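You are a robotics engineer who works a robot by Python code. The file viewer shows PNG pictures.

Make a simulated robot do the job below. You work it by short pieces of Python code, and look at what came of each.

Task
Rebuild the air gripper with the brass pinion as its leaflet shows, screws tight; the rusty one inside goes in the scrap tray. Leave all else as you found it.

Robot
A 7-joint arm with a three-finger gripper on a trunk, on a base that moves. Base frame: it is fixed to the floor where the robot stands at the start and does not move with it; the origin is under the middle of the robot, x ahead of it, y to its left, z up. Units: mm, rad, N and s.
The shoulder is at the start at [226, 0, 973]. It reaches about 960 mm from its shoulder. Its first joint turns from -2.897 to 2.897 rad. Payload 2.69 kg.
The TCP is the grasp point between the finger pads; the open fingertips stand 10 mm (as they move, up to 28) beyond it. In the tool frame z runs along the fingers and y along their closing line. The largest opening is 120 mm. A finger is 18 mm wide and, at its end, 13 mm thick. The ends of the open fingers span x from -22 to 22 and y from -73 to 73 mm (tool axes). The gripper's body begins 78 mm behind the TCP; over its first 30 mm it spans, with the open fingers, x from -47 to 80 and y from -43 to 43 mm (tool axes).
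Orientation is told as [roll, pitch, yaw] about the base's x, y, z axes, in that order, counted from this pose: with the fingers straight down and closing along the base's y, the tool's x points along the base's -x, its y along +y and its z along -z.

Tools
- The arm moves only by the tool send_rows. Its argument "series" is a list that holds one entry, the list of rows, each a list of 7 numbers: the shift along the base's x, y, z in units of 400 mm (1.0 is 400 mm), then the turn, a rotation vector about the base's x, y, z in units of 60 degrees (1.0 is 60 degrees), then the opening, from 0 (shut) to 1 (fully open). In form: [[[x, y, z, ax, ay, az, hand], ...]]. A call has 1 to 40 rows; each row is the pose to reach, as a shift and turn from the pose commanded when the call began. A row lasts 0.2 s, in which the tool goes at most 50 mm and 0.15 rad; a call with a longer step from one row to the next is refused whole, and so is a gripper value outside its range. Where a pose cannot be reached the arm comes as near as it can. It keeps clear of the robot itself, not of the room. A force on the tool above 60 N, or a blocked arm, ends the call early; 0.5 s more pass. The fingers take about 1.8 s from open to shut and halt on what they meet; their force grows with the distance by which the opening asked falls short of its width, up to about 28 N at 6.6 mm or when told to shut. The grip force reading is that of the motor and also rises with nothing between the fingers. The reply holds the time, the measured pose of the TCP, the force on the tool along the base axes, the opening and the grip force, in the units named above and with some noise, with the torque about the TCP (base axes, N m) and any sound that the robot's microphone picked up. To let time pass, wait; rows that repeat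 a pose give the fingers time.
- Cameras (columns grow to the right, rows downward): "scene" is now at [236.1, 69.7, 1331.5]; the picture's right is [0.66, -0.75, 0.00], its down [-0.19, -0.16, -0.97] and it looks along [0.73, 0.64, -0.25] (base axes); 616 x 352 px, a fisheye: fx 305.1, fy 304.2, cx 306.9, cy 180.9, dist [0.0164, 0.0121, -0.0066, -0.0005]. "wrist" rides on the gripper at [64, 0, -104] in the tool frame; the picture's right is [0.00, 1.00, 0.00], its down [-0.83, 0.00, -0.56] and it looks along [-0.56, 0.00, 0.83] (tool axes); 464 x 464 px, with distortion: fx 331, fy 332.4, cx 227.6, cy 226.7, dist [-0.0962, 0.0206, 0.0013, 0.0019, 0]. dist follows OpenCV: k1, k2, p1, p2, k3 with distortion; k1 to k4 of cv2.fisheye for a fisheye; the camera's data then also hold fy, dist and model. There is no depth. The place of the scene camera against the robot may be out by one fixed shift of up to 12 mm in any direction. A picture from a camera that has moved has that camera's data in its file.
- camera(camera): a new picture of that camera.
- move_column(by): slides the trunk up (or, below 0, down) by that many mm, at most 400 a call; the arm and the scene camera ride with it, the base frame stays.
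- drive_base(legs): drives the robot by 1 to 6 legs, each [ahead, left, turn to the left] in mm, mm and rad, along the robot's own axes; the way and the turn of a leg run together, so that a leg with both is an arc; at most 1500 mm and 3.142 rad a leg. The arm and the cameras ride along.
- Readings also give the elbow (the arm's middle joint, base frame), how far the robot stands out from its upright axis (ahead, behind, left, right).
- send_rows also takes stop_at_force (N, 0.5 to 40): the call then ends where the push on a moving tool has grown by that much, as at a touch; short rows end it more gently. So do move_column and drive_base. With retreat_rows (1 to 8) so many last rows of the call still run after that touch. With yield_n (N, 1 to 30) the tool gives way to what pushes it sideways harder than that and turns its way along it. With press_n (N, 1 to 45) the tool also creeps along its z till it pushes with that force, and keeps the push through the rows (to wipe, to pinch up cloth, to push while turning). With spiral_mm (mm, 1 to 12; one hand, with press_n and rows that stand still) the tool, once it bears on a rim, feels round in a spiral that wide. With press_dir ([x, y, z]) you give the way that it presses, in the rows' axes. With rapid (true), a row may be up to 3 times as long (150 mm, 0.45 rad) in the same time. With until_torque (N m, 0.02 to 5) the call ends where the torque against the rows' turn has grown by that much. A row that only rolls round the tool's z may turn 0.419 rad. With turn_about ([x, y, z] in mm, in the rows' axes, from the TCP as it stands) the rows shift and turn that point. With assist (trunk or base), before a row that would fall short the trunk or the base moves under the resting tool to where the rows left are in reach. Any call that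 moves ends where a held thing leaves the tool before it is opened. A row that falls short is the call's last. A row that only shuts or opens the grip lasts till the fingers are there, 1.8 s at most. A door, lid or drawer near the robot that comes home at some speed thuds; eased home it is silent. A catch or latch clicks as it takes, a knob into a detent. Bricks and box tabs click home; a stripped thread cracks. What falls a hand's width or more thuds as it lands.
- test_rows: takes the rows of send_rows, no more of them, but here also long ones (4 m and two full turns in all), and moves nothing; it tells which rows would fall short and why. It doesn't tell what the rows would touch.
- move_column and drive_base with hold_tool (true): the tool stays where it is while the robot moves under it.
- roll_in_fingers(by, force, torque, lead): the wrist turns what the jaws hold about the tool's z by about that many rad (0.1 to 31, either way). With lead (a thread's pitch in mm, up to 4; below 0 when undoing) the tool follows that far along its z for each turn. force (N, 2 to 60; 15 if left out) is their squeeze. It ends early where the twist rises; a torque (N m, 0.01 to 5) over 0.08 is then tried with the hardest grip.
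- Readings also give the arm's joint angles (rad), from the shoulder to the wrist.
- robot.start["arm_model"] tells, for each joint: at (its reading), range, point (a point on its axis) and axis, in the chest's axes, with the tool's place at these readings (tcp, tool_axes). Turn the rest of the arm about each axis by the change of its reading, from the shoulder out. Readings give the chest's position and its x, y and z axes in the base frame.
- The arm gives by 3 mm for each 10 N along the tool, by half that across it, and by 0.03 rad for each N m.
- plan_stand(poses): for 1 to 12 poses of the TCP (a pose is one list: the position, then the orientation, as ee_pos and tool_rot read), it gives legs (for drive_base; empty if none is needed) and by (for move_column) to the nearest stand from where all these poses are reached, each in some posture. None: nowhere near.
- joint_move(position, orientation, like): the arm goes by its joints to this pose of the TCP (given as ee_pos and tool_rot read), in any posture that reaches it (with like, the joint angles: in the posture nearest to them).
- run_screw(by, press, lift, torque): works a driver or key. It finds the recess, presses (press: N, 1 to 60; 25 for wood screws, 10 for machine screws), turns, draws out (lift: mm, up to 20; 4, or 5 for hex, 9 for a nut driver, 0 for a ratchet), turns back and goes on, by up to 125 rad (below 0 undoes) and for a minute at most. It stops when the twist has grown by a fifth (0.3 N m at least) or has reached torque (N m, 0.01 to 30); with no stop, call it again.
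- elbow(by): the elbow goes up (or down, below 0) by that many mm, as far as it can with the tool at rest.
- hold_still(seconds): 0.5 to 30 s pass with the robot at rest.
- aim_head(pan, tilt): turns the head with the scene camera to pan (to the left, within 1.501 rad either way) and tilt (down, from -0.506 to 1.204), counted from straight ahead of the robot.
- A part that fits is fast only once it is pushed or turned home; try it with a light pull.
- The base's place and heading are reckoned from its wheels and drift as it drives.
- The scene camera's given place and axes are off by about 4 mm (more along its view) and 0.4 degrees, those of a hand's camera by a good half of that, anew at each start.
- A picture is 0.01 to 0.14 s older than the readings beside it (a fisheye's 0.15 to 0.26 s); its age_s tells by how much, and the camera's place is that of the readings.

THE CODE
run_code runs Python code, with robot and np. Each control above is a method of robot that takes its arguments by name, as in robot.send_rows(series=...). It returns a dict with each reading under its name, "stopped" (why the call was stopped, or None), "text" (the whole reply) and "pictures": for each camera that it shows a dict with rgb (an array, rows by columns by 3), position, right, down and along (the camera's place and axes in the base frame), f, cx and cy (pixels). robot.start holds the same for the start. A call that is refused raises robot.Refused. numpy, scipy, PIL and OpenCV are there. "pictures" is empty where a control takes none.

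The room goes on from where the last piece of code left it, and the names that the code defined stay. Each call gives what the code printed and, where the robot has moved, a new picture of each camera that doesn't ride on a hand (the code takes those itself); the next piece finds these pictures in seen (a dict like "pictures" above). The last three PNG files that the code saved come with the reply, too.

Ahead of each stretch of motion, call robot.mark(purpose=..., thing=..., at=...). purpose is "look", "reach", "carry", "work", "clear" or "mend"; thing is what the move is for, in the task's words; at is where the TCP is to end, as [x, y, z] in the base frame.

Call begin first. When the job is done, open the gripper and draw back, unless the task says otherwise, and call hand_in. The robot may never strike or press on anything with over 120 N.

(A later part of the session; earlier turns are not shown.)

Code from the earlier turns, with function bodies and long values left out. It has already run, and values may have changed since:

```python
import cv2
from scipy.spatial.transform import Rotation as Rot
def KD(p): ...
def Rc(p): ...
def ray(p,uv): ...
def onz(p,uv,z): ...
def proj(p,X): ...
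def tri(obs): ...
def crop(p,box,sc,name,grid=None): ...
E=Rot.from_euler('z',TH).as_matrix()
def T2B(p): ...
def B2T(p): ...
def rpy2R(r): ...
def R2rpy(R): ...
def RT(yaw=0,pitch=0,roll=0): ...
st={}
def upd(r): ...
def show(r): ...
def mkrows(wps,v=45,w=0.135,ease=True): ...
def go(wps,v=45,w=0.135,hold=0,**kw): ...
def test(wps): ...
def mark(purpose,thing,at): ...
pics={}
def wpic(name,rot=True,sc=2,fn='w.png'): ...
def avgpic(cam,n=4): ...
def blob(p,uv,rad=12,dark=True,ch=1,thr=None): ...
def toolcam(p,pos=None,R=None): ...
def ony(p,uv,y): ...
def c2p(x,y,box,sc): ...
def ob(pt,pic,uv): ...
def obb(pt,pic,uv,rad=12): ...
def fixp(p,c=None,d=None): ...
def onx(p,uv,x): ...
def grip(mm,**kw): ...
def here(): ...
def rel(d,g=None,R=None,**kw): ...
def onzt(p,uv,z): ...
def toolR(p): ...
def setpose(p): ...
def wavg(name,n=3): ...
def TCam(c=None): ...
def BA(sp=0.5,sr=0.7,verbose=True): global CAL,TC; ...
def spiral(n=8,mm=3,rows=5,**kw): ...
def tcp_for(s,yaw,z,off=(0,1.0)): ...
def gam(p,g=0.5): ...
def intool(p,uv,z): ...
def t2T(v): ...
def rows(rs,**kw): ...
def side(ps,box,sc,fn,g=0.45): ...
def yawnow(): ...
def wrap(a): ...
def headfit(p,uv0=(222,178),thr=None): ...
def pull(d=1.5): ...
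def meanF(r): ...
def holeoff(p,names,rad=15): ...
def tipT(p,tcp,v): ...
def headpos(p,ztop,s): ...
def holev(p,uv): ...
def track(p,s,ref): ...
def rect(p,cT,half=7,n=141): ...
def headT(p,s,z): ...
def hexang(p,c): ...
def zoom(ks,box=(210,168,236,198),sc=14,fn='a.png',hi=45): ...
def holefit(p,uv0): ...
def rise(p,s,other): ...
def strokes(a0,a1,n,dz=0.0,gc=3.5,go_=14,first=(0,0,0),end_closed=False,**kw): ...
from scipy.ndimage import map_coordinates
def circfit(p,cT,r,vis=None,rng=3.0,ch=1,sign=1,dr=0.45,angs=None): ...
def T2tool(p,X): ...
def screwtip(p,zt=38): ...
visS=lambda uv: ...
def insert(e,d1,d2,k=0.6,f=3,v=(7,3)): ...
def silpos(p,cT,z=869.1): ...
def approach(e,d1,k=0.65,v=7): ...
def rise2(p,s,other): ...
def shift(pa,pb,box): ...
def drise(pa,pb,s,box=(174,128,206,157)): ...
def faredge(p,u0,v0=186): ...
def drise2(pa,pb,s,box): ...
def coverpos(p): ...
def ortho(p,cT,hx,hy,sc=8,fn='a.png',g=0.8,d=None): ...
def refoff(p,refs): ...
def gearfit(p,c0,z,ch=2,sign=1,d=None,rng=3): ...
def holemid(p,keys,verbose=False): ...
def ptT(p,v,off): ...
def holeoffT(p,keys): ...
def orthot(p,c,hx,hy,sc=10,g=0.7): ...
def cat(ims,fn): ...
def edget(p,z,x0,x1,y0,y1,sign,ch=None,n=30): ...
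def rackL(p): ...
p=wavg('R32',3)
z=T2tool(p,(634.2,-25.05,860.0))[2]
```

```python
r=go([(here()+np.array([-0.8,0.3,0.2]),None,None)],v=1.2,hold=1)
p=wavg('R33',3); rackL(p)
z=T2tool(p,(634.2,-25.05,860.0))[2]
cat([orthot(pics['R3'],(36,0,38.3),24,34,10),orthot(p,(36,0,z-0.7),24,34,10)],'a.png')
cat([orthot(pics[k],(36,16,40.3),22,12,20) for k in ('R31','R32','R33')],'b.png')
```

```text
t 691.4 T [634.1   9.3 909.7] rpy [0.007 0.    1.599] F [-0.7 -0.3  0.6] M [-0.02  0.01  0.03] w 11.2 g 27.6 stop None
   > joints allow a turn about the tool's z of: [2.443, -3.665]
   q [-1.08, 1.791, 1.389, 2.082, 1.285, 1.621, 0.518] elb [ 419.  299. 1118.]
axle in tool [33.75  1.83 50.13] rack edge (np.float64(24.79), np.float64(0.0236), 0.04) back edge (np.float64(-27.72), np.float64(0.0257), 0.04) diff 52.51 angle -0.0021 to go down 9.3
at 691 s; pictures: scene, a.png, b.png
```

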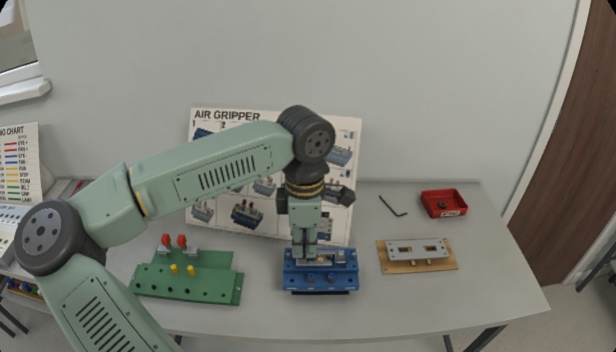

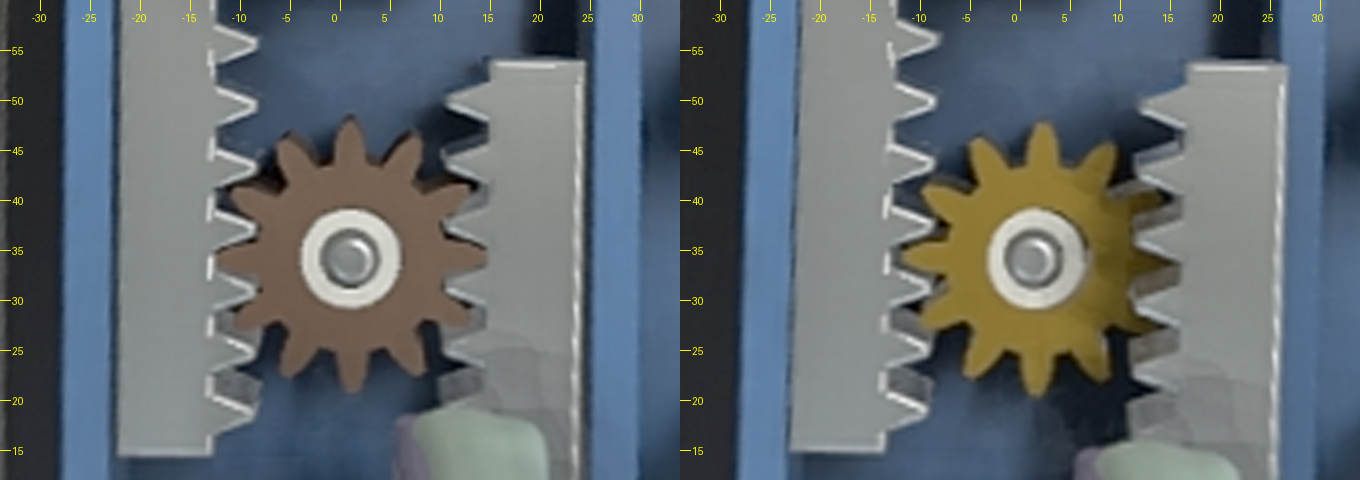

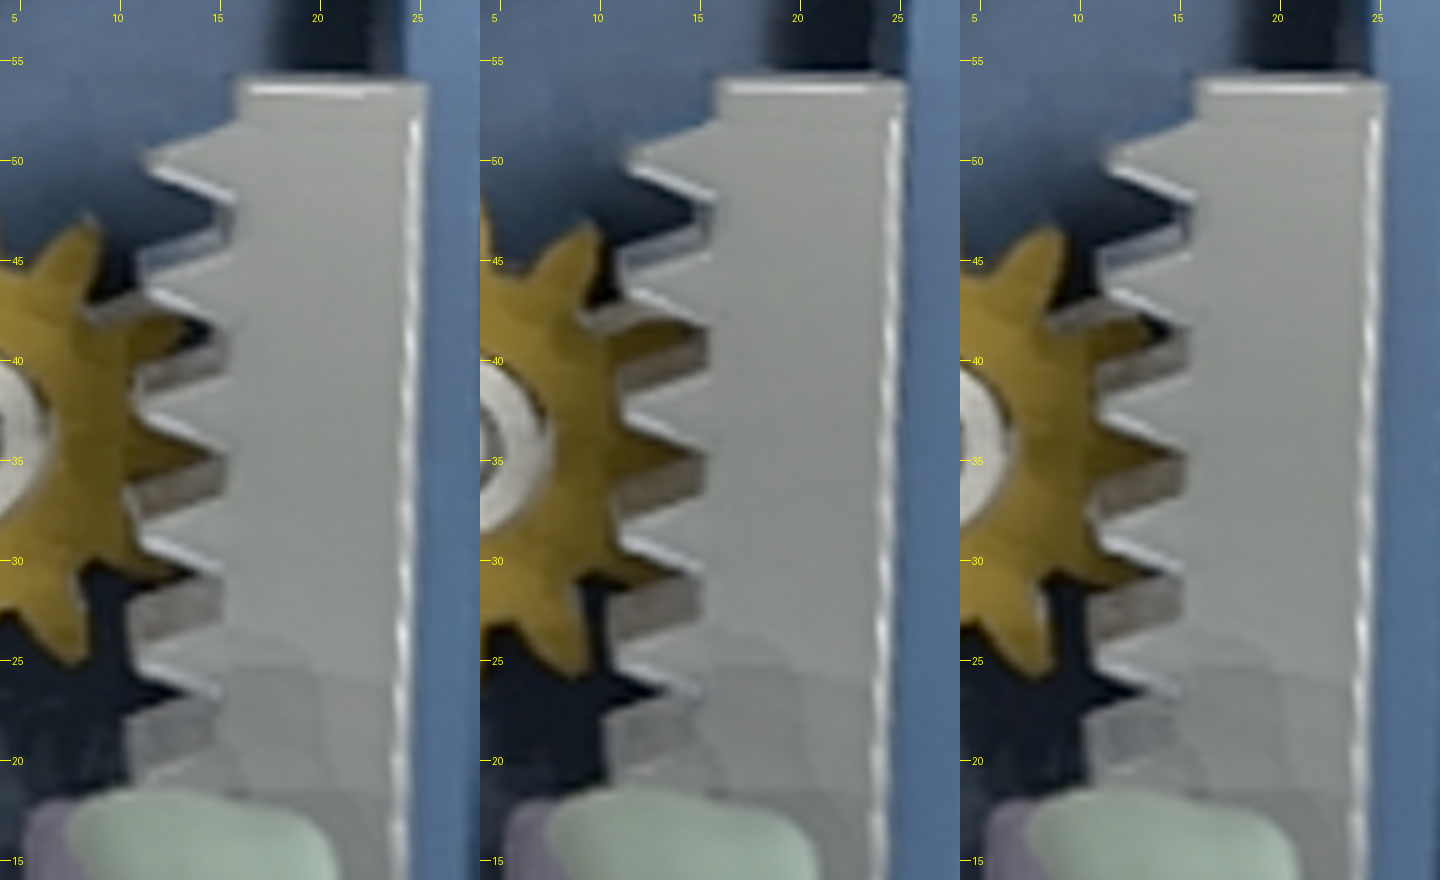

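```python
r=go([(here()+np.array([-0.35,0.55,0.0]),None,None)],v=1.2,hold=2)
p=wavg('R34',3); rackL(p)
z=T2tool(p,(634.2,-25.05,860.0))[2]
cat([orthot(pics['R33'],(36,0,49.4),24,34,10),orthot(p,(36,0,z-0.7),24,34,10)],'a.png')
cat([orthot(pics[k],(36,16,40.3),22,12,20) for k in ('R32','R33','R34')],'b.png')
```

```text
t 692.1 T [634.   10.3 910.4] rpy [0.003 0.    1.6  ] F [ 1.3 -0.4  0.2] M [-0.05 -0.08 -0.01] w 11.2 g 28.1 stop None
   > mean force: [2.4, -0.09, -0.04]
   > joints allow a turn about the tool's z of: [2.443, -3.665]
   q [-1.084, 1.789, 1.388, 2.086, 1.286, 1.62, 0.52] elb [ 419.  299. 1117.]
axle in tool [34.38  1.38 50.97] rack edge (np.float64(24.74), np.float64(0.023), 0.046) back edge (np.float64(-28.25), np.float64(0.0251), 0.048) diff 52.99 angle -0.0021 to go down 10.2
at 692 s; pictures: scene, a.png, b.png
```

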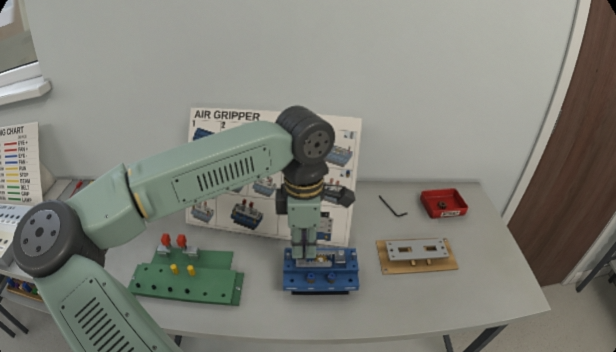

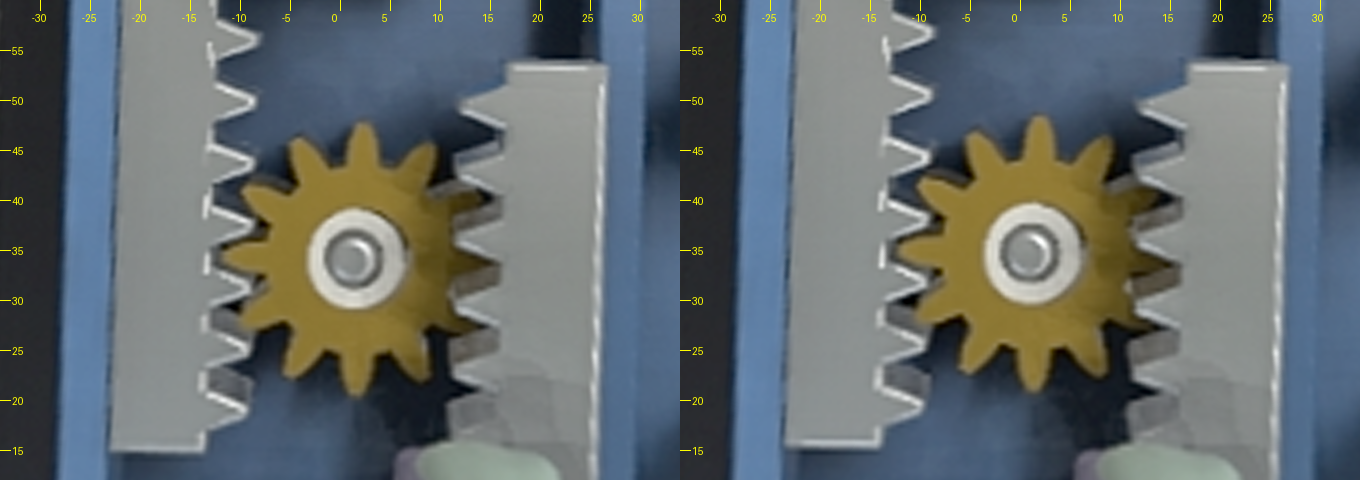

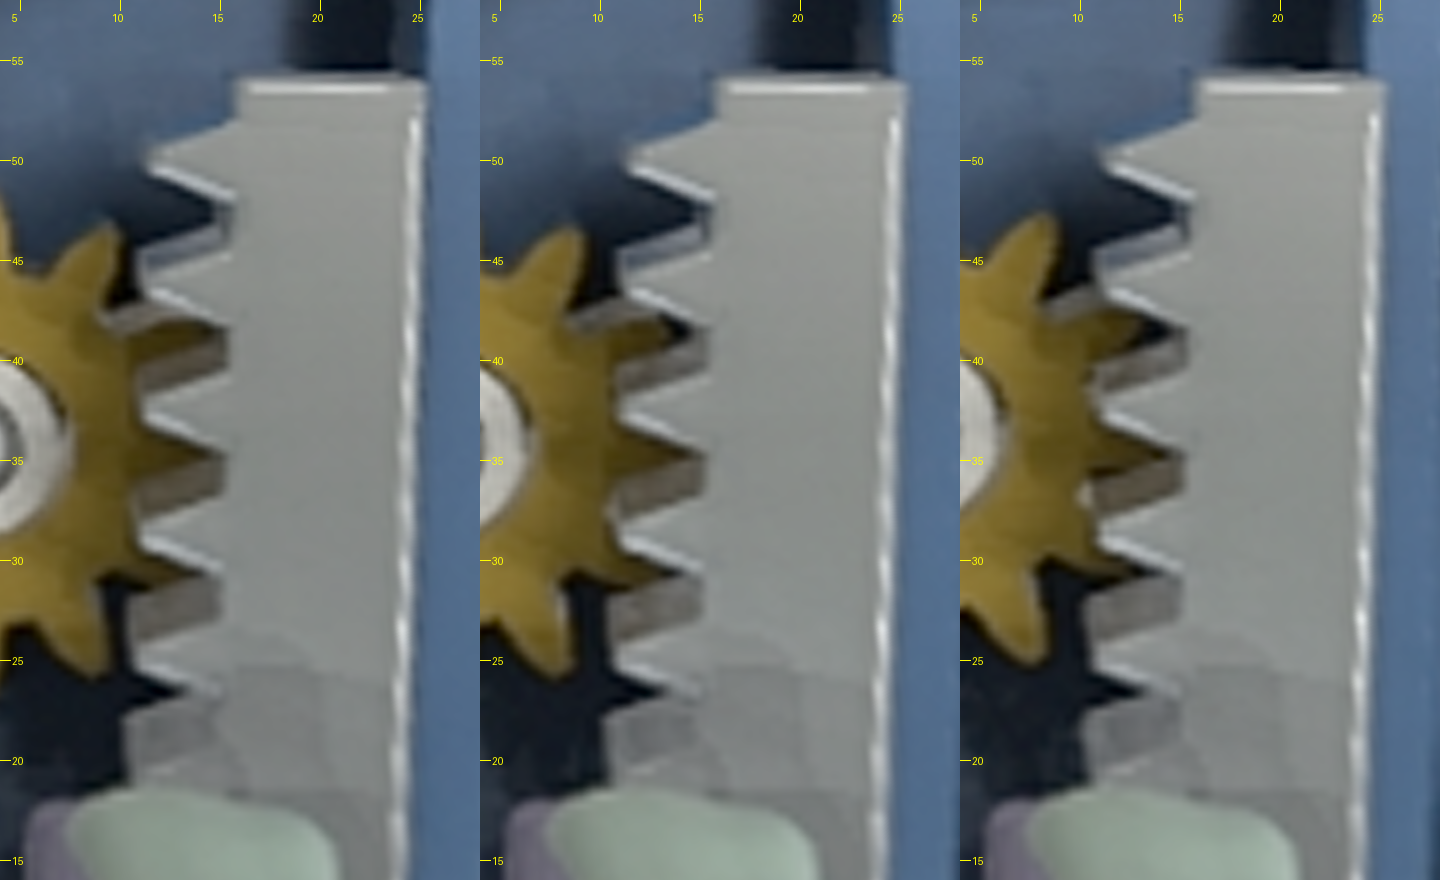

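```python
r=go([(here()+np.array([0.0,0.0,-3.5]),None,None)],v=1.5,stop_at_force=3)
p=wavg('R35',3); rackL(p)
z=T2tool(p,(634.2,-25.05,860.0))[2]
cat([orthot(pics['R3'],(36,0,38.3),24,34,10),orthot(p,(36,0,z-0.7),24,34,10)],'a.png')
cat([orthot(pics[k],(36,16,40.3),22,12,20) for k in ('R33','R34','R35')],'b.png')
```

```text
t 693.9 T [633.7  10.6 907.9] rpy [0.007 0.    1.601] F [0.4 0.9 1.1] M [ 0.01 -0.03 -0.03] w 11.2 g 27.7 stop stopped in row 5: the force on the tool changed by as much as was asked; the commanded pose now lies on the row's line, as far along as the tool got
   > joints allow a turn about the tool's z of: [2.443, -3.665]
   > stopped in row 5: the force on the tool changed by as much as was asked; the commanded pose now lies on the row's line, as far along as the tool got
   q [-1.082, 1.787, 1.393, 2.086, 1.29, 1.62, 0.52] elb [ 420.  297. 1116.]
axle in tool [35.01  1.55 48.33] rack edge (np.float64(25.16), np.float64(0.0347), 0.052) back edge (np.float64(-28.24), np.float64(0.0257), 0.044) diff 53.4 angle 0.009 to go down 7.5
at 694 s; pictures: scene, a.png, b.png
```

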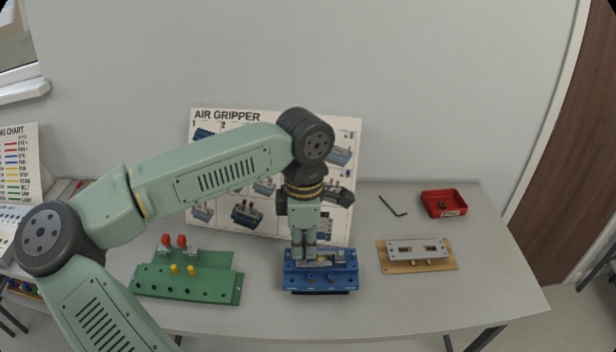

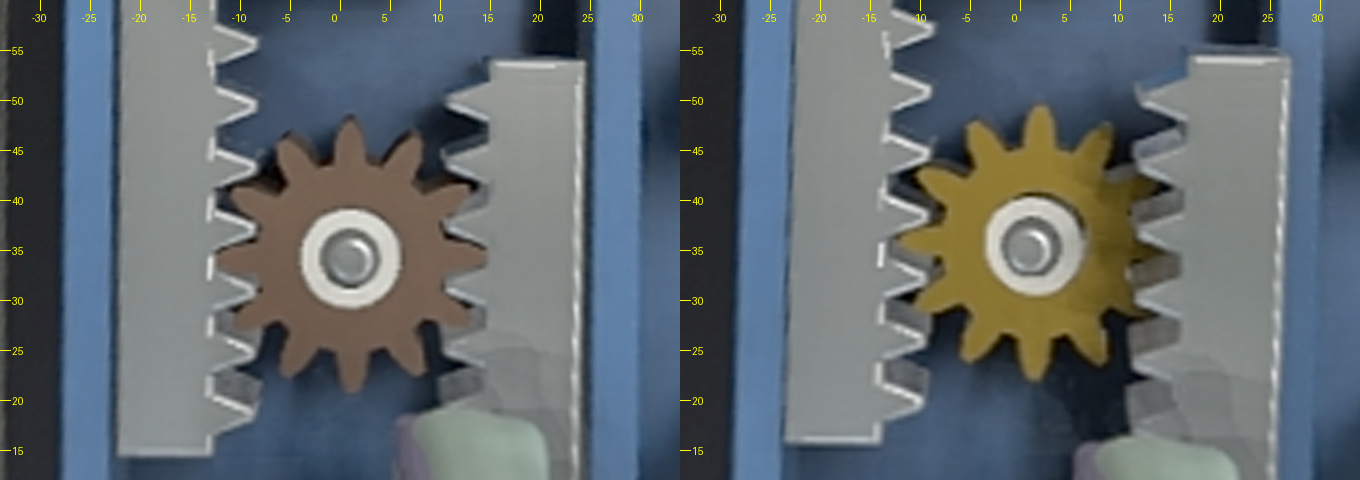

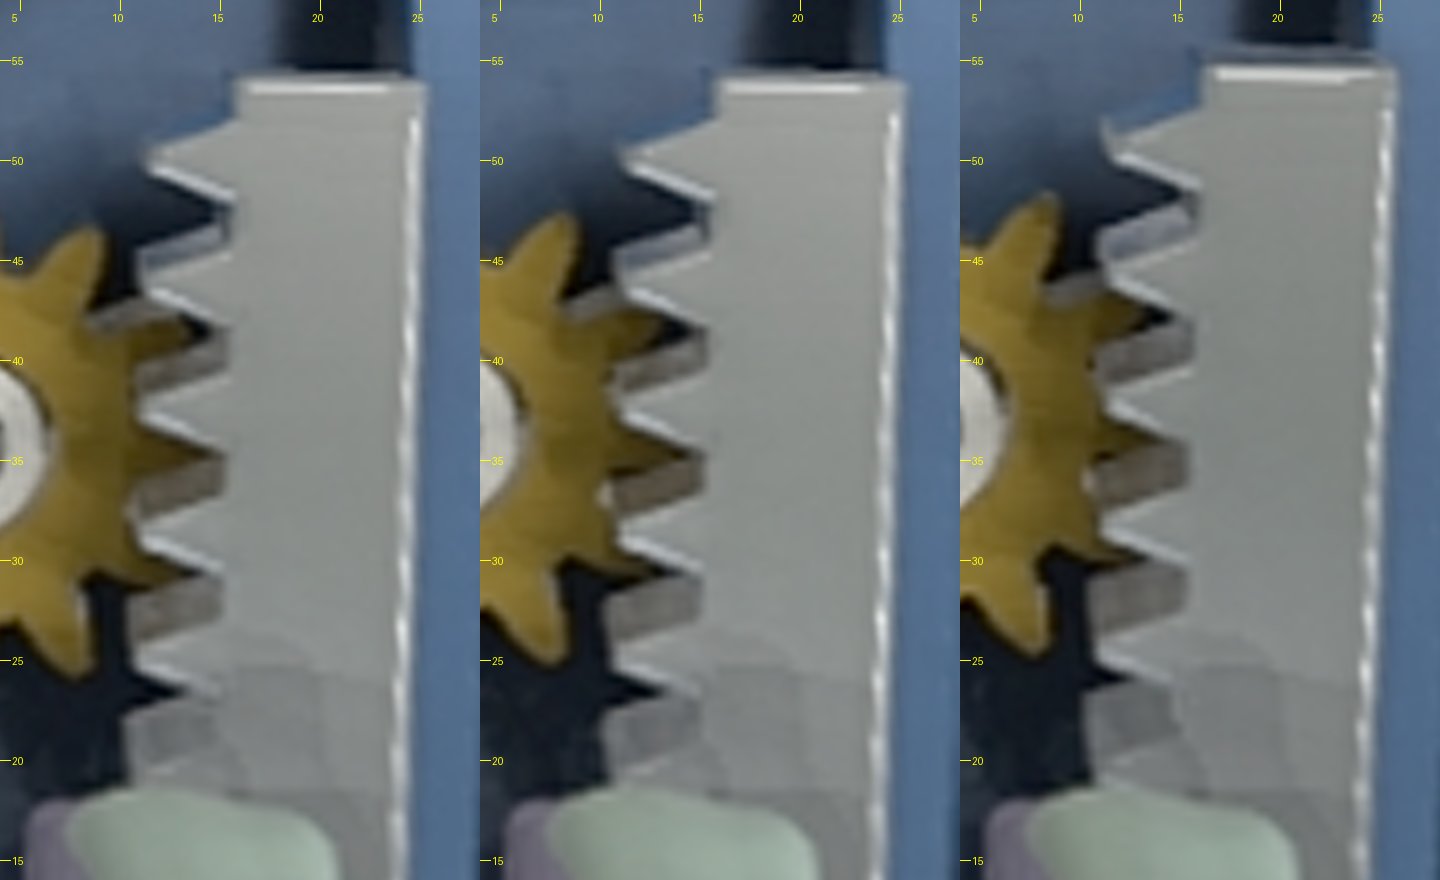

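```python
mark('mend','left rack',(635.7,10.3,907.9))
def pinfit(p,z):
    """pinion centre (tool x,y), turn, and axle centre, on tool level z"""
    q=fixp(p); a=p['rgb'].astype(float); yel=(a[...,0]-a[...,2])/(a.sum(2)+30)
    def samp(img,P):
        uv=proj(q,(p['pt']+0.5*p['d'])+np.c_[P,np.full(len(P),z)]@p['Rt'].T); return map_coordinates(img,[uv[:,1],uv[:,0]],order=1)
    best=None; c=np.array([35.,1.5,0.]);
    ks=np.radians([0,30,-30,-60,-90,-120,-150,180,150])
    pts=[];w=[]
    for k in ks:
        for rr,hw in ((10.6,1.75),(11.6,1.45),(12.6,1.05)):
            for s in (1,-1):
                for d,ww in ((-0.45,1),(0.45,-1)):
                    t=s*(hw+d); pts.append((rr*np.cos(k)-t*np.sin(k),rr*np.sin(k)+t*np.cos(k))); w.append(ww)
        for d,ww in ((-0.5,2),(0.5,-2)): pts.append(((13.6+d)*np.cos(k),(13.6+d)*np.sin(k))); w.append(ww)
    pts=np.array(pts); w=np.array(w)
    for st_,sa,n in ((0.4,0.03,6),(0.08,0.006,5)):
        best=None
        for da in np.arange(-4,5)*sa:
            A=c[2]+da; Rr=np.array([[np.cos(A),-np.sin(A)],[np.sin(A),np.cos(A)]]); P=pts@Rr.T
            G=np.array([(x,y) for x in np.arange(-n,n+1)*st_ for y in np.arange(-n,n+1)*st_])+c[:2]
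            s=(samp(yel,(G[:,None]+P).reshape(-1,2)).reshape(len(G),-1)*w).sum(1); i=s.argmax()
            if best is None or s[i]>best[0]: best=(s[i],G[i],A)
        c=np.array([*best[1],best[2]])
    lum=np.log(a.mean(2)+10); th=np.linspace(0,2*np.pi,48,endpoint=False); U=np.c_[np.cos(th),np.sin(th)]; ax=c[:2].copy()
    for st_,n in ((0.3,5),(0.06,5)):
        G=np.array([(x,y) for x in np.arange(-n,n+1)*st_ for y in np.arange(-n,n+1)*st_])+ax
        s=(samp(lum,(G[:,None]+U*3.3).reshape(-1,2))-samp(lum,(G[:,None]+U*2.5).reshape(-1,2))).reshape(len(G),-1).mean(1); ax=G[s.argmax()]
    print('pinion',c[:2].round(2),'turn',round(c[2],3),'bush',ax.round(2),'pinion-bush',(c[:2]-ax).round(2)); return c,ax
for k in ('R3','R28','R31','R32','R33','R34','R35'):
    z=T2tool(pics[k],(634.2,-25.05,860.0))[2]; print(k,round(z,1),end=' '); pinfit(pics[k],z)
r=go([(here()+np.array([2.0,0.0,0.0]),None,None)],v=0.8,hold=2)
p=wavg('R36',3); rackL(p)
z=T2tool(p,(634.2,-25.05,860.0))[2]; pinfit(p,z)
cat([orthot(pics['R35'],(36,0,47.6),24,34,10),orthot(p,(36,0,z-0.7),24,34,10)],'a.png')
```

```text
R3 39.0 pinion [34.28  1.1 ] turn -0.024 bush [33.98  1.04] pinion-bush [0.3  0.06]
R28 56.7 pinion [33.88  1.26] turn 0.024 bush [33.94  0.96] pinion-bush [-0.06  0.3 ]
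R31 52.9 pinion [33.96  1.58] turn 0.048 bush [33.96  1.34] pinion-bush [0.   0.24]
R32 50.5 pinion [33.88  2.46] turn 0.042 bush [33.82  2.28] pinion-bush [0.06 0.18]
R33 50.1 pinion [33.96  1.58] turn 0.042 bush [33.9  1.4] pinion-bush [0.06 0.18]
R34 51.0 pinion [34.52  1.26] turn 0.048 bush [34.52  1.02] pinion-bush [0.   0.24]
R35 48.3 pinion [35.56  1.26] turn 0.036 bush [35.08  1.14] pinion-bush [0.48 0.12]
t 695.4 T [636.3  10.7 907.6] rpy [0.008 0.    1.601] F [-0.5  0.2  1.2] M [-0.04  0.   -0.01] w 11.2 g 27.6 stop None
   > mean force: [-0.43, 0.17, 1.45]
   > joints allow a turn about the tool's z of: [2.443, -3.665]
   q [-1.08, 1.785, 1.395, 2.08, 1.29, 1.62, 0.524] elb [ 416.  297. 1119.]
axle in tool [35.03  2.64 47.99] rack edge (np.float64(25.22), np.float64(0.0335), 0.047) back edge (np.float64(-26.8), np.float64(0.0261), 0.053) diff 52.02 angle 0.0074 to go down 7.2
pinion [35.56  2.46] turn 0.036 bush [35.26  2.34] pinion-bush [0.3  0.12]
at 695 s; pictures: scene, a.png
```

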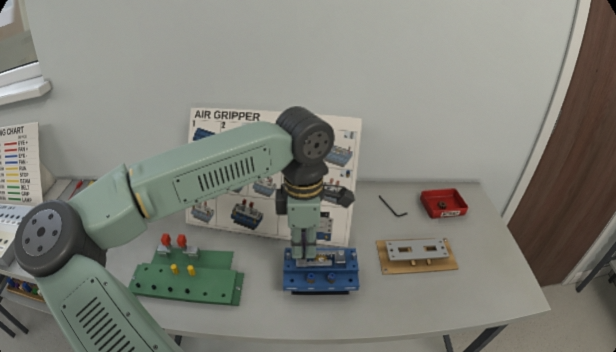

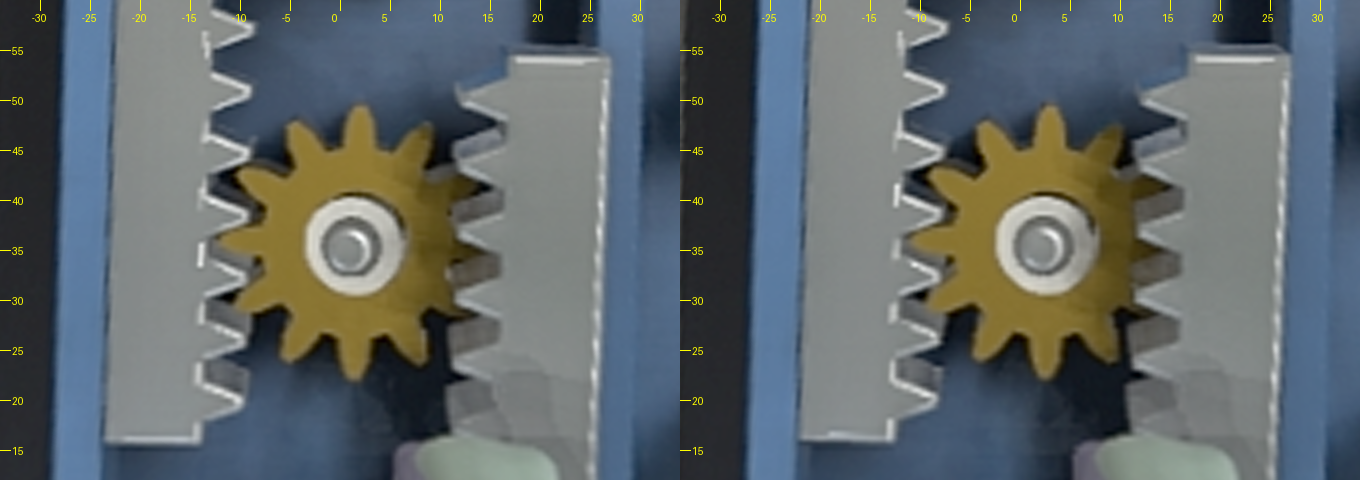

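```python
def orthoa(p,c,hx,hy,sc=5):
    xs=c[0]+hx-(np.arange(int(2*hx*sc))+.5)/sc; ys=c[1]-hy+(np.arange(int(2*hy*sc))+.5)/sc
    Xg,Yg=np.meshgrid(xs,ys,indexing='ij'); P=np.c_[Xg.ravel(),Yg.ravel(),np.full(Xg.size,c[2])]
    uv=proj(fixp(p),(p['pt']+0.5*p['d'])+P@p['Rt'].T).astype(np.float32)
    return cv2.remap(p['rgb'],uv[:,0].reshape(Xg.shape),uv[:,1].reshape(Xg.shape),cv2.INTER_CUBIC),Xg,Yg
def frontedge(p,z): 
    return edget(p,z,42,60,28,32.5,-1,2)
for k in ('R3','R4','R28','R29','R30','R31','R32','R33','R34','R35','R36'):
    q=pics[k]; z=T2tool(q,(634.2,-25.05,860.7))[2]
    be=edget(q,z,15,62,-31,-25,1,2); fe=edget(q,z,22,62,28,32,-1,2)
    dw=circfit(q,(634.1,41,876.7),2.9,ch=0,sign=-1)[0]; ax=circfit(q,(634.2,-25.05,860.),5.2,ch=2,sign=-1)[0]
    print(k,'z',round(z,1),'back',[float(x) for x in be],'front',[float(x) for x in fe],'w',round(fe[0]-be[0],2),'dowel-axle',(dw-ax)[:2].round(2))
cat([orthot(pics[k],(36,24,z),28,10,16) for k,z in (('R3',38.3),('R33',49.4),('R34',50.3),('R36',47.3))],'a.png')
```

```text
R3 z 38.3 back [-27.73, 0.0071, 0.046] front [29.93, 0.0081, 0.059] w 57.66 dowel-axle [-3.14 65.09]
R4 z 51.3 back [-28.25, 0.0073, 0.044] front [29.39, 0.0101, 0.082] w 57.64 dowel-axle [-2.98 65.81]
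R28 z 56.0 back [-28.09, -0.0034, 0.05] front [29.6, -0.0012, 0.115] w 57.69 dowel-axle [-2.02 65.65]
R29 z 52.4 back [-28.06, 0.0173, 0.05] front [29.75, 0.0187, 0.065] w 57.81 dowel-axle [-3.7  65.65]
R30 z 51.1 back [-28.6, 0.0164, 0.038] front [29.29, 0.0195, 0.08] w 57.89 dowel-axle [-0.1  66.13]
R31 z 52.2 back [-27.82, 0.0268, 0.044] front [30.04, 0.0271, 0.096] w 57.86 dowel-axle [ 3.9  66.13]
R32 z 49.8 back [-26.91, 0.0258, 0.043] front [30.91, 0.0276, 0.072] w 57.82 dowel-axle [-2.1  65.49]
R33 z 49.4 back [-27.71, 0.026, 0.03] front [30.01, 0.0265, 0.069] w 57.72 dowel-axle [ 4.7  65.89]
R34 z 50.3 back [-28.25, 0.0255, 0.044] front [29.82, 0.0249, 0.076] w 58.07 dowel-axle [-0.18 66.13]
R35 z 47.6 back [-28.24, 0.0255, 0.049] front [29.8, 0.0248, 0.059] w 58.04 dowel-axle [ 0.06 66.21]
R36 z 47.3 back [-26.81, 0.0264, 0.038] front [30.99, 0.0264, 0.08] w 57.8 dowel-axle [-2.5  65.73]
at 695 s; pictures: a.png
```

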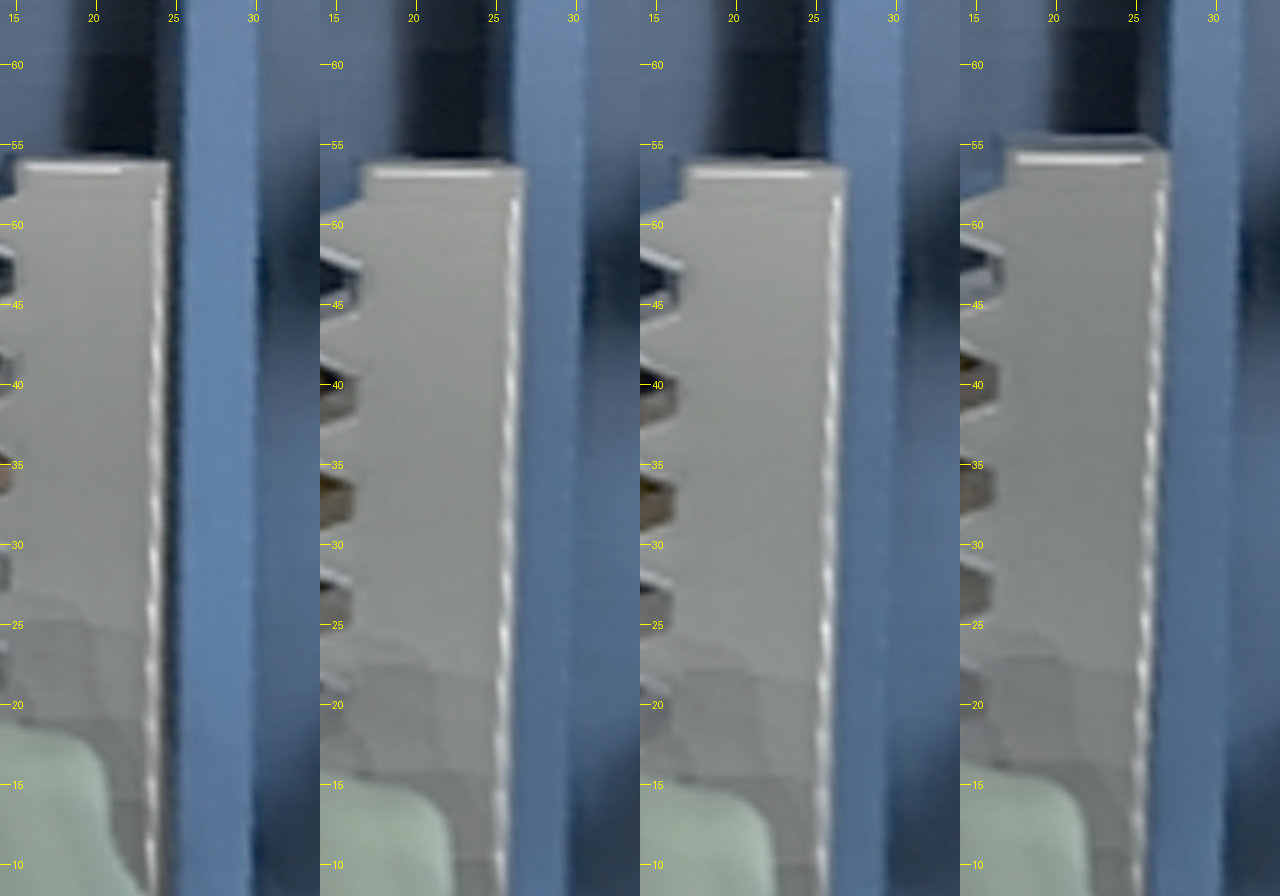

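```python
cat([orthot(pics[k],(35,12,z),11,5,36,0.5) for k,z in (('R3',39.4),('R33',50.4),('R34',50.4),('R35',47.7))],'a.png')
cat([orthot(pics[k],(35,-10,z),11,5,36,0.5) for k,z in (('R3',39.4),('R33',50.4),('R34',50.4),('R35',47.7))],'b.png')
```

```text
at 695 s; pictures: a.png, b.png
```

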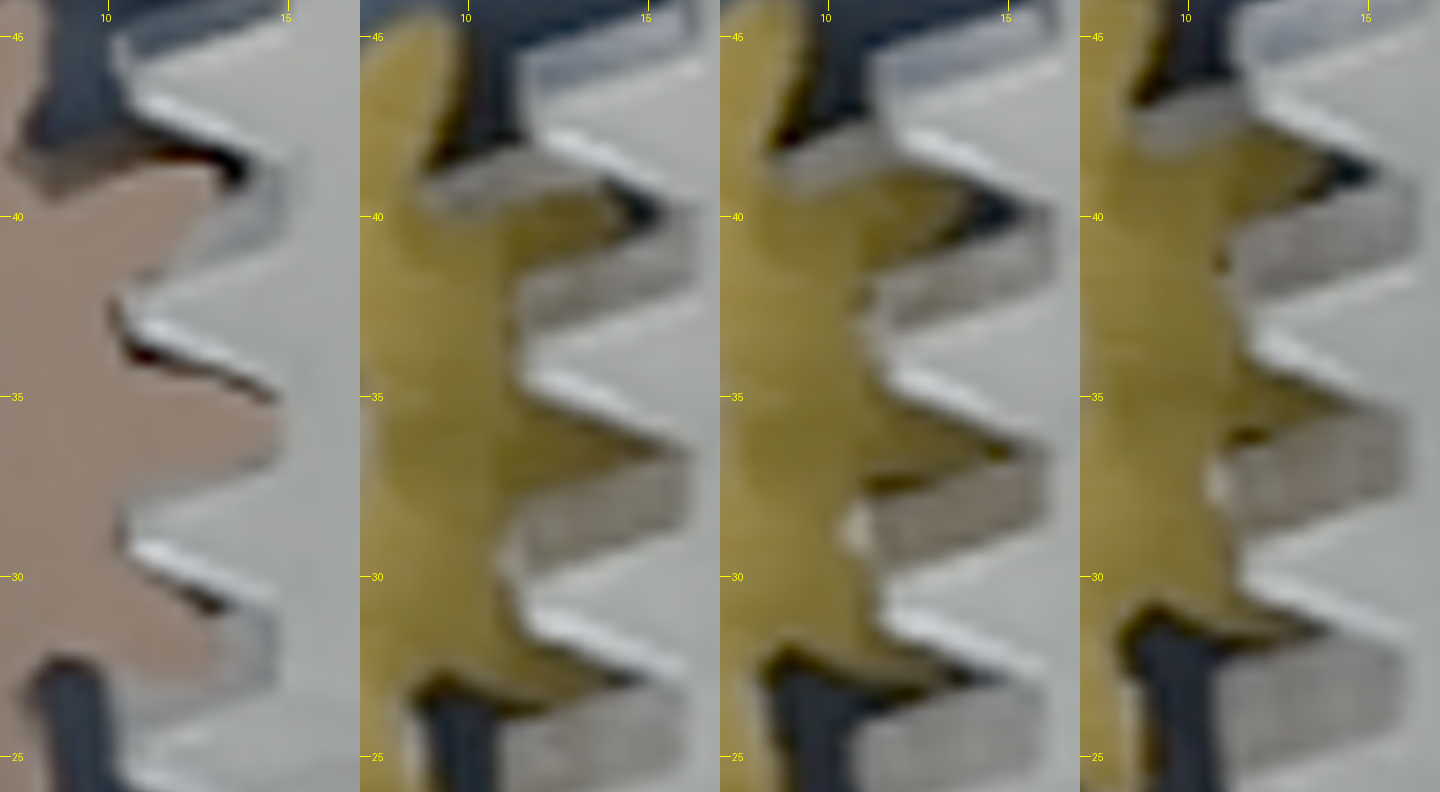

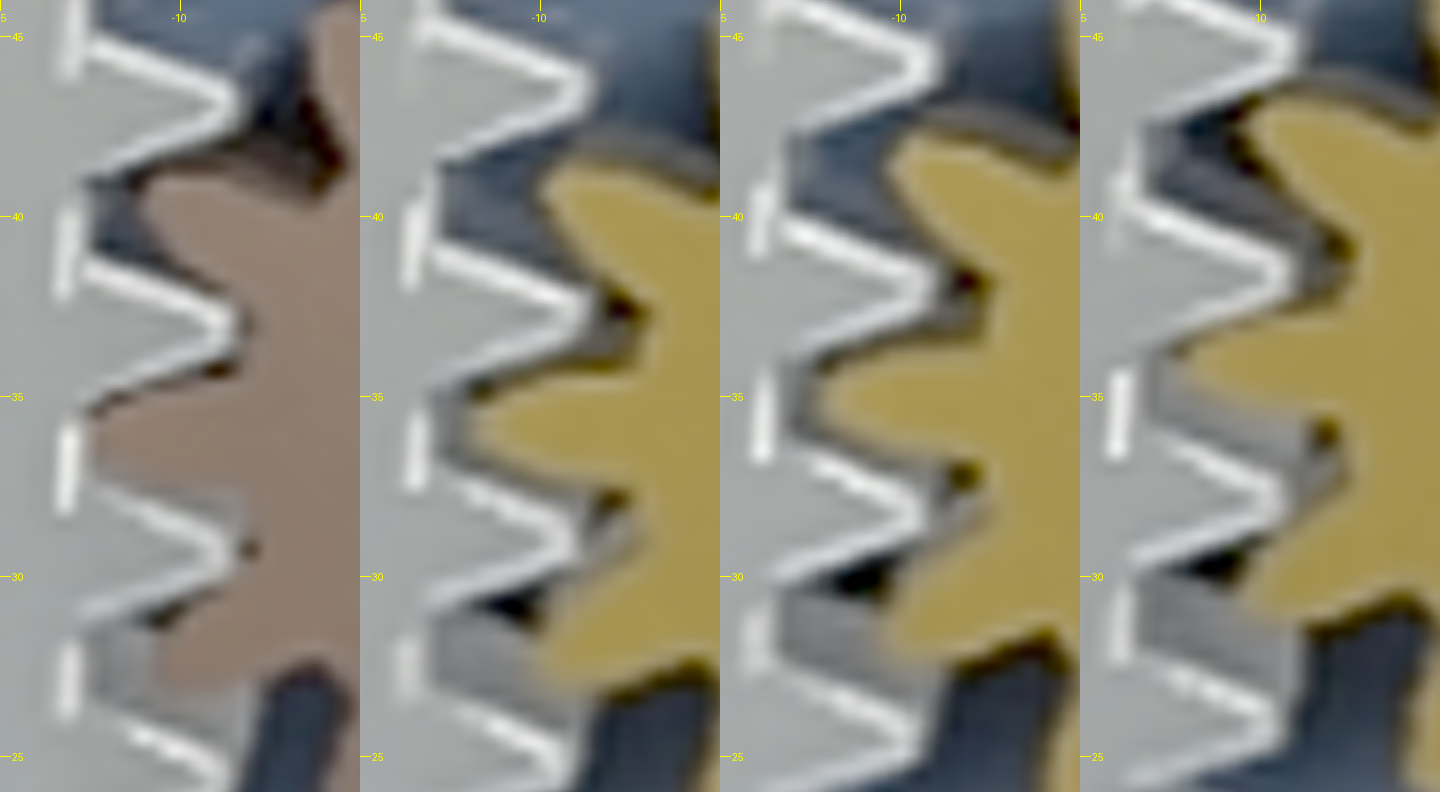

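```python
h=here()
r=go([(h+np.array([-1.6,0.2,0.0]),None,None),(h+np.array([-1.6,0.9,0.0]),None,None)],v=[0.9,0.35],hold=2)
def report(name):
    p=wavg(name,3); z=T2tool(p,(634.2,-25.05,860.7))[2]
    be=edget(p,z,15,62,-31,-25,1,2); fe=edget(p,z,22,62,28,32,-1,2); w=fe[0]-be[0]; zt=z-(w/57.68-1)*(104+z)
    re=edget(p,40.3,20,52,23.5,26.5,-1,0)
    print('rim z',round(zt,2),'centre',round((fe[0]+be[0])/2,2),'slope',be[1],'rack edge',[float(x) for x in re]); pinfit(p,zt+1); return p,zt
p,zt=report('R37')
cat([orthot(pics[k],(35,12,z),11,5,36,0.5) for k,z in (('R34',50.4),('R35',47.7),('R37',zt+1.05))],'a.png')
cat([orthot(pics['R35'],(36,0,47.6),24,34,10),orthot(p,(36,0,zt+1),24,34,10)],'b.png')
```

```text
t 697.1 T [634.7  11.1 907.5] rpy [ 0.007 -0.002  1.601] F [ 0.3 -0.1 -0.9] M [ 0.02 -0.03 -0.02] w 11.2 g 27.4 stop None
   > mean force: [0.03, 0.36, -1.42]
   > joints allow a turn about the tool's z of: [2.443, -3.665]
   q [-1.086, 1.787, 1.395, 2.086, 1.292, 1.62, 0.522] elb [ 419.  297. 1118.]
rim z 46.3 centre 0.82 slope 0.025 rack edge [25.21, 0.0343, 0.048]
pinion [36.52  1.18] turn 0.036 bush [36.22  1.06] pinion-bush [0.3  0.12]
at 697 s; pictures: scene, a.png, b.png
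```

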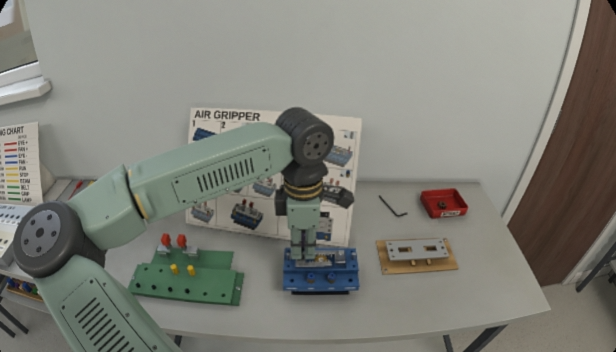

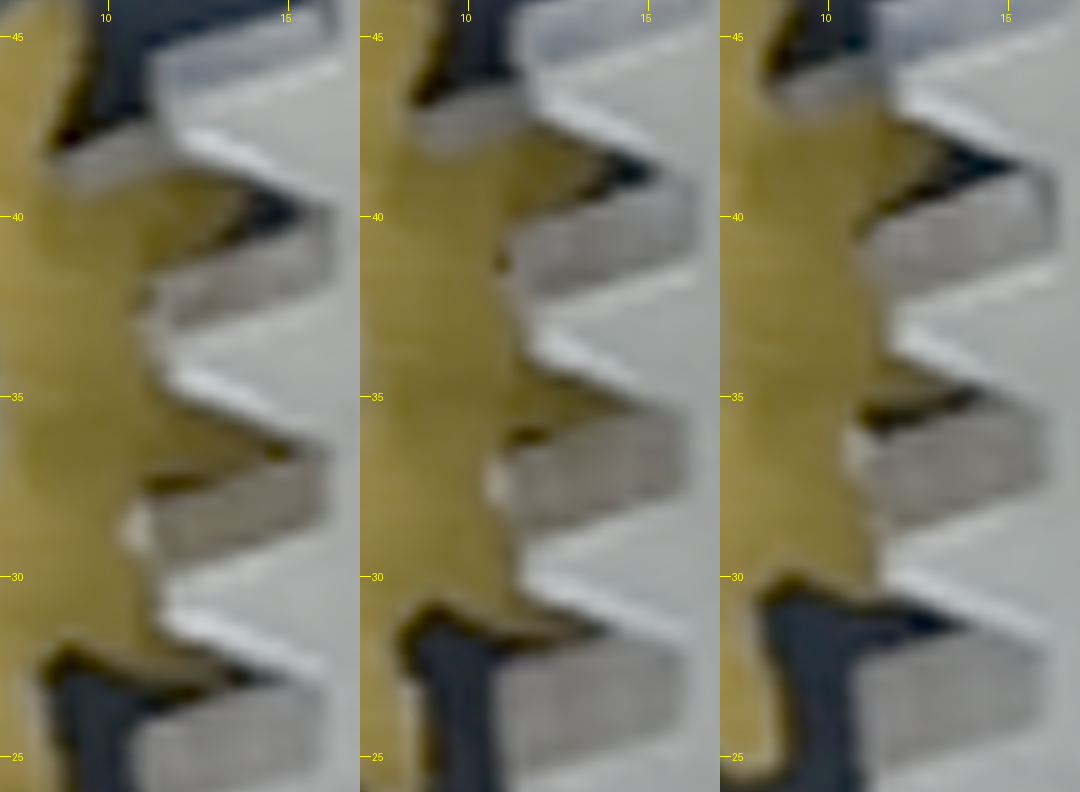

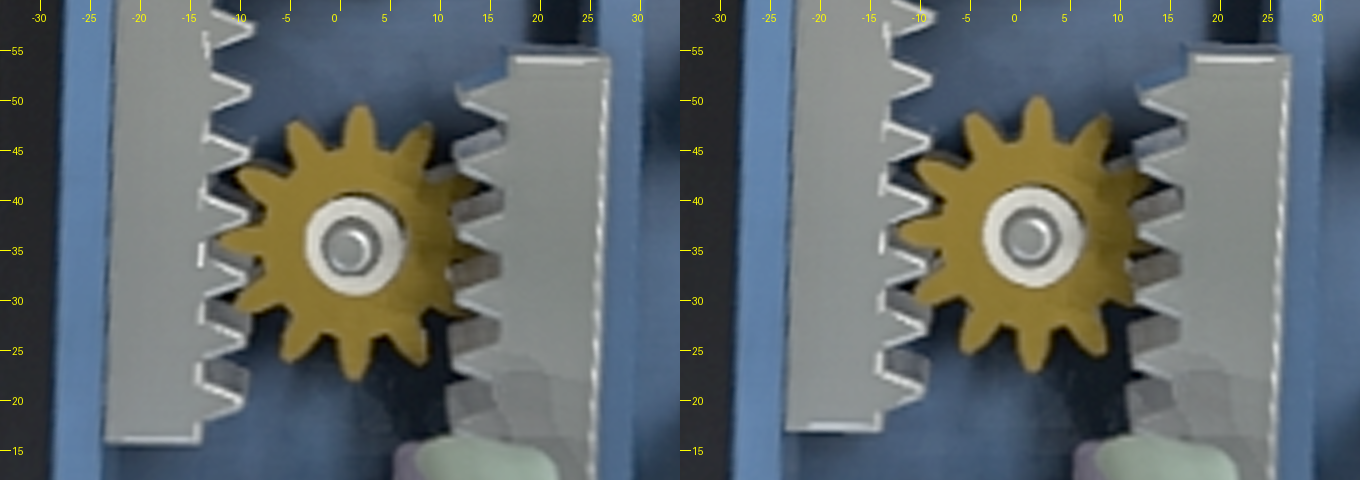

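```python
mark('carry','left rack',(634.7,7.7,900.3))
h=here(); R1=st['R'].copy()
Pt=np.array([-3,10,50.5]); Pw=st['p']+R1@Pt
def lean(a,dz):
    R2=Rot.from_rotvec(E@np.array([a,0,0])).as_matrix()@R1
    return (B2T(Pw+np.array([0,0,dz])-R2@Pt),R2,None)
r=go([lean(0,-1.5),lean(0.064,-4.0)],v=[1.5,1.2],w=0.02,stop_at_force=3.5)
p,zt=report('R38')
cat([orthot(pics['R3'],(36,0,38.3),24,34,10),orthot(p,(36,0,zt+1),24,34,10)],'b.png')
```

```text
t 699.0 T [634.1   7.9 903.4] rpy [ 0.003 -0.062  1.597] F [ 0.4  0.7 -0.7] M [-0.01 -0.04 -0.03] w 11.2 g 28.0 stop None
   > joints allow a turn about the tool's z of: [2.443, -3.491]
   q [-1.049, 1.815, 1.419, 2.091, 1.312, 1.634, 0.489] elb [ 428.  290. 1128.]
rim z 40.69 centre 0.85 slope 0.0118 rack edge [25.18, 0.0351, 0.048]
pinion [35.88  0.94] turn 0.018 bush [35.7   1.06] pinion-bush [ 0.18 -0.12]
at 699 s; pictures: scene, b.png
```

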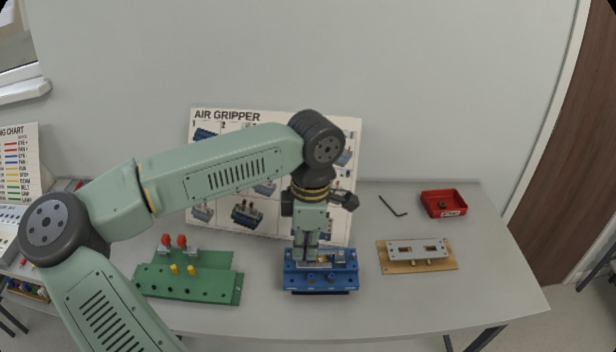

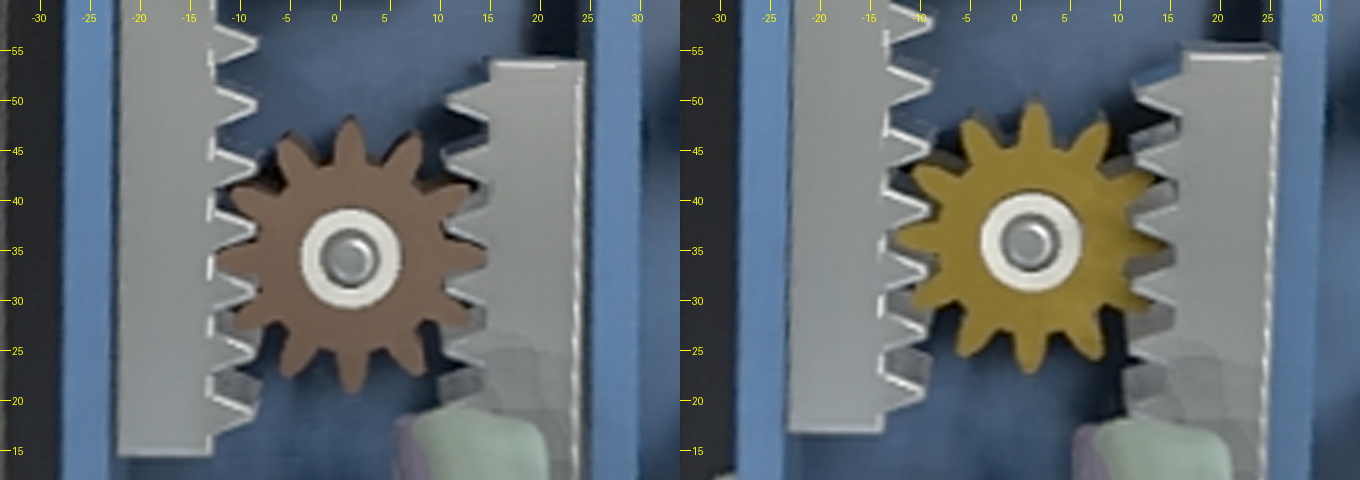

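```python
r=go([(here()+np.array([0,0,-3.9]),None,None)],v=2,stop_at_force=3)
p,zt=report('R39')
cat([orthot(pics['R3'],(36,0,38.3),24,34,10),orthot(p,(36,0,zt+1),24,34,10)],'b.png')
```

```text
t 700.6 T [635.2   7.6 900.6] rpy [ 0.001 -0.062  1.597] F [-0.   0.9  0.3] M [ 0.04 -0.   -0.02] w 11.2 g 27.8 stop stopped in row 4: the force on the tool changed by as much as was asked; the commanded pose now lies on the row's line, as far along as the tool got
   > joints allow a turn about the tool's z of: [2.443, -3.491]
   > stopped in row 4: the force on the tool changed by as much as was asked; the commanded pose now lies on the row's line, as far along as the tool got
   q [-1.047, 1.812, 1.428, 2.094, 1.319, 1.628, 0.487] elb [ 428.  292. 1128.]
rim z 37.21 centre 0.88 slope 0.01 rack edge [25.22, 0.036, 0.046]
pinion [35.8  1.1] turn 0.012 bush [35.5   1.04] pinion-bush [0.3  0.06]
at 701 s; pictures: scene, b.png
```

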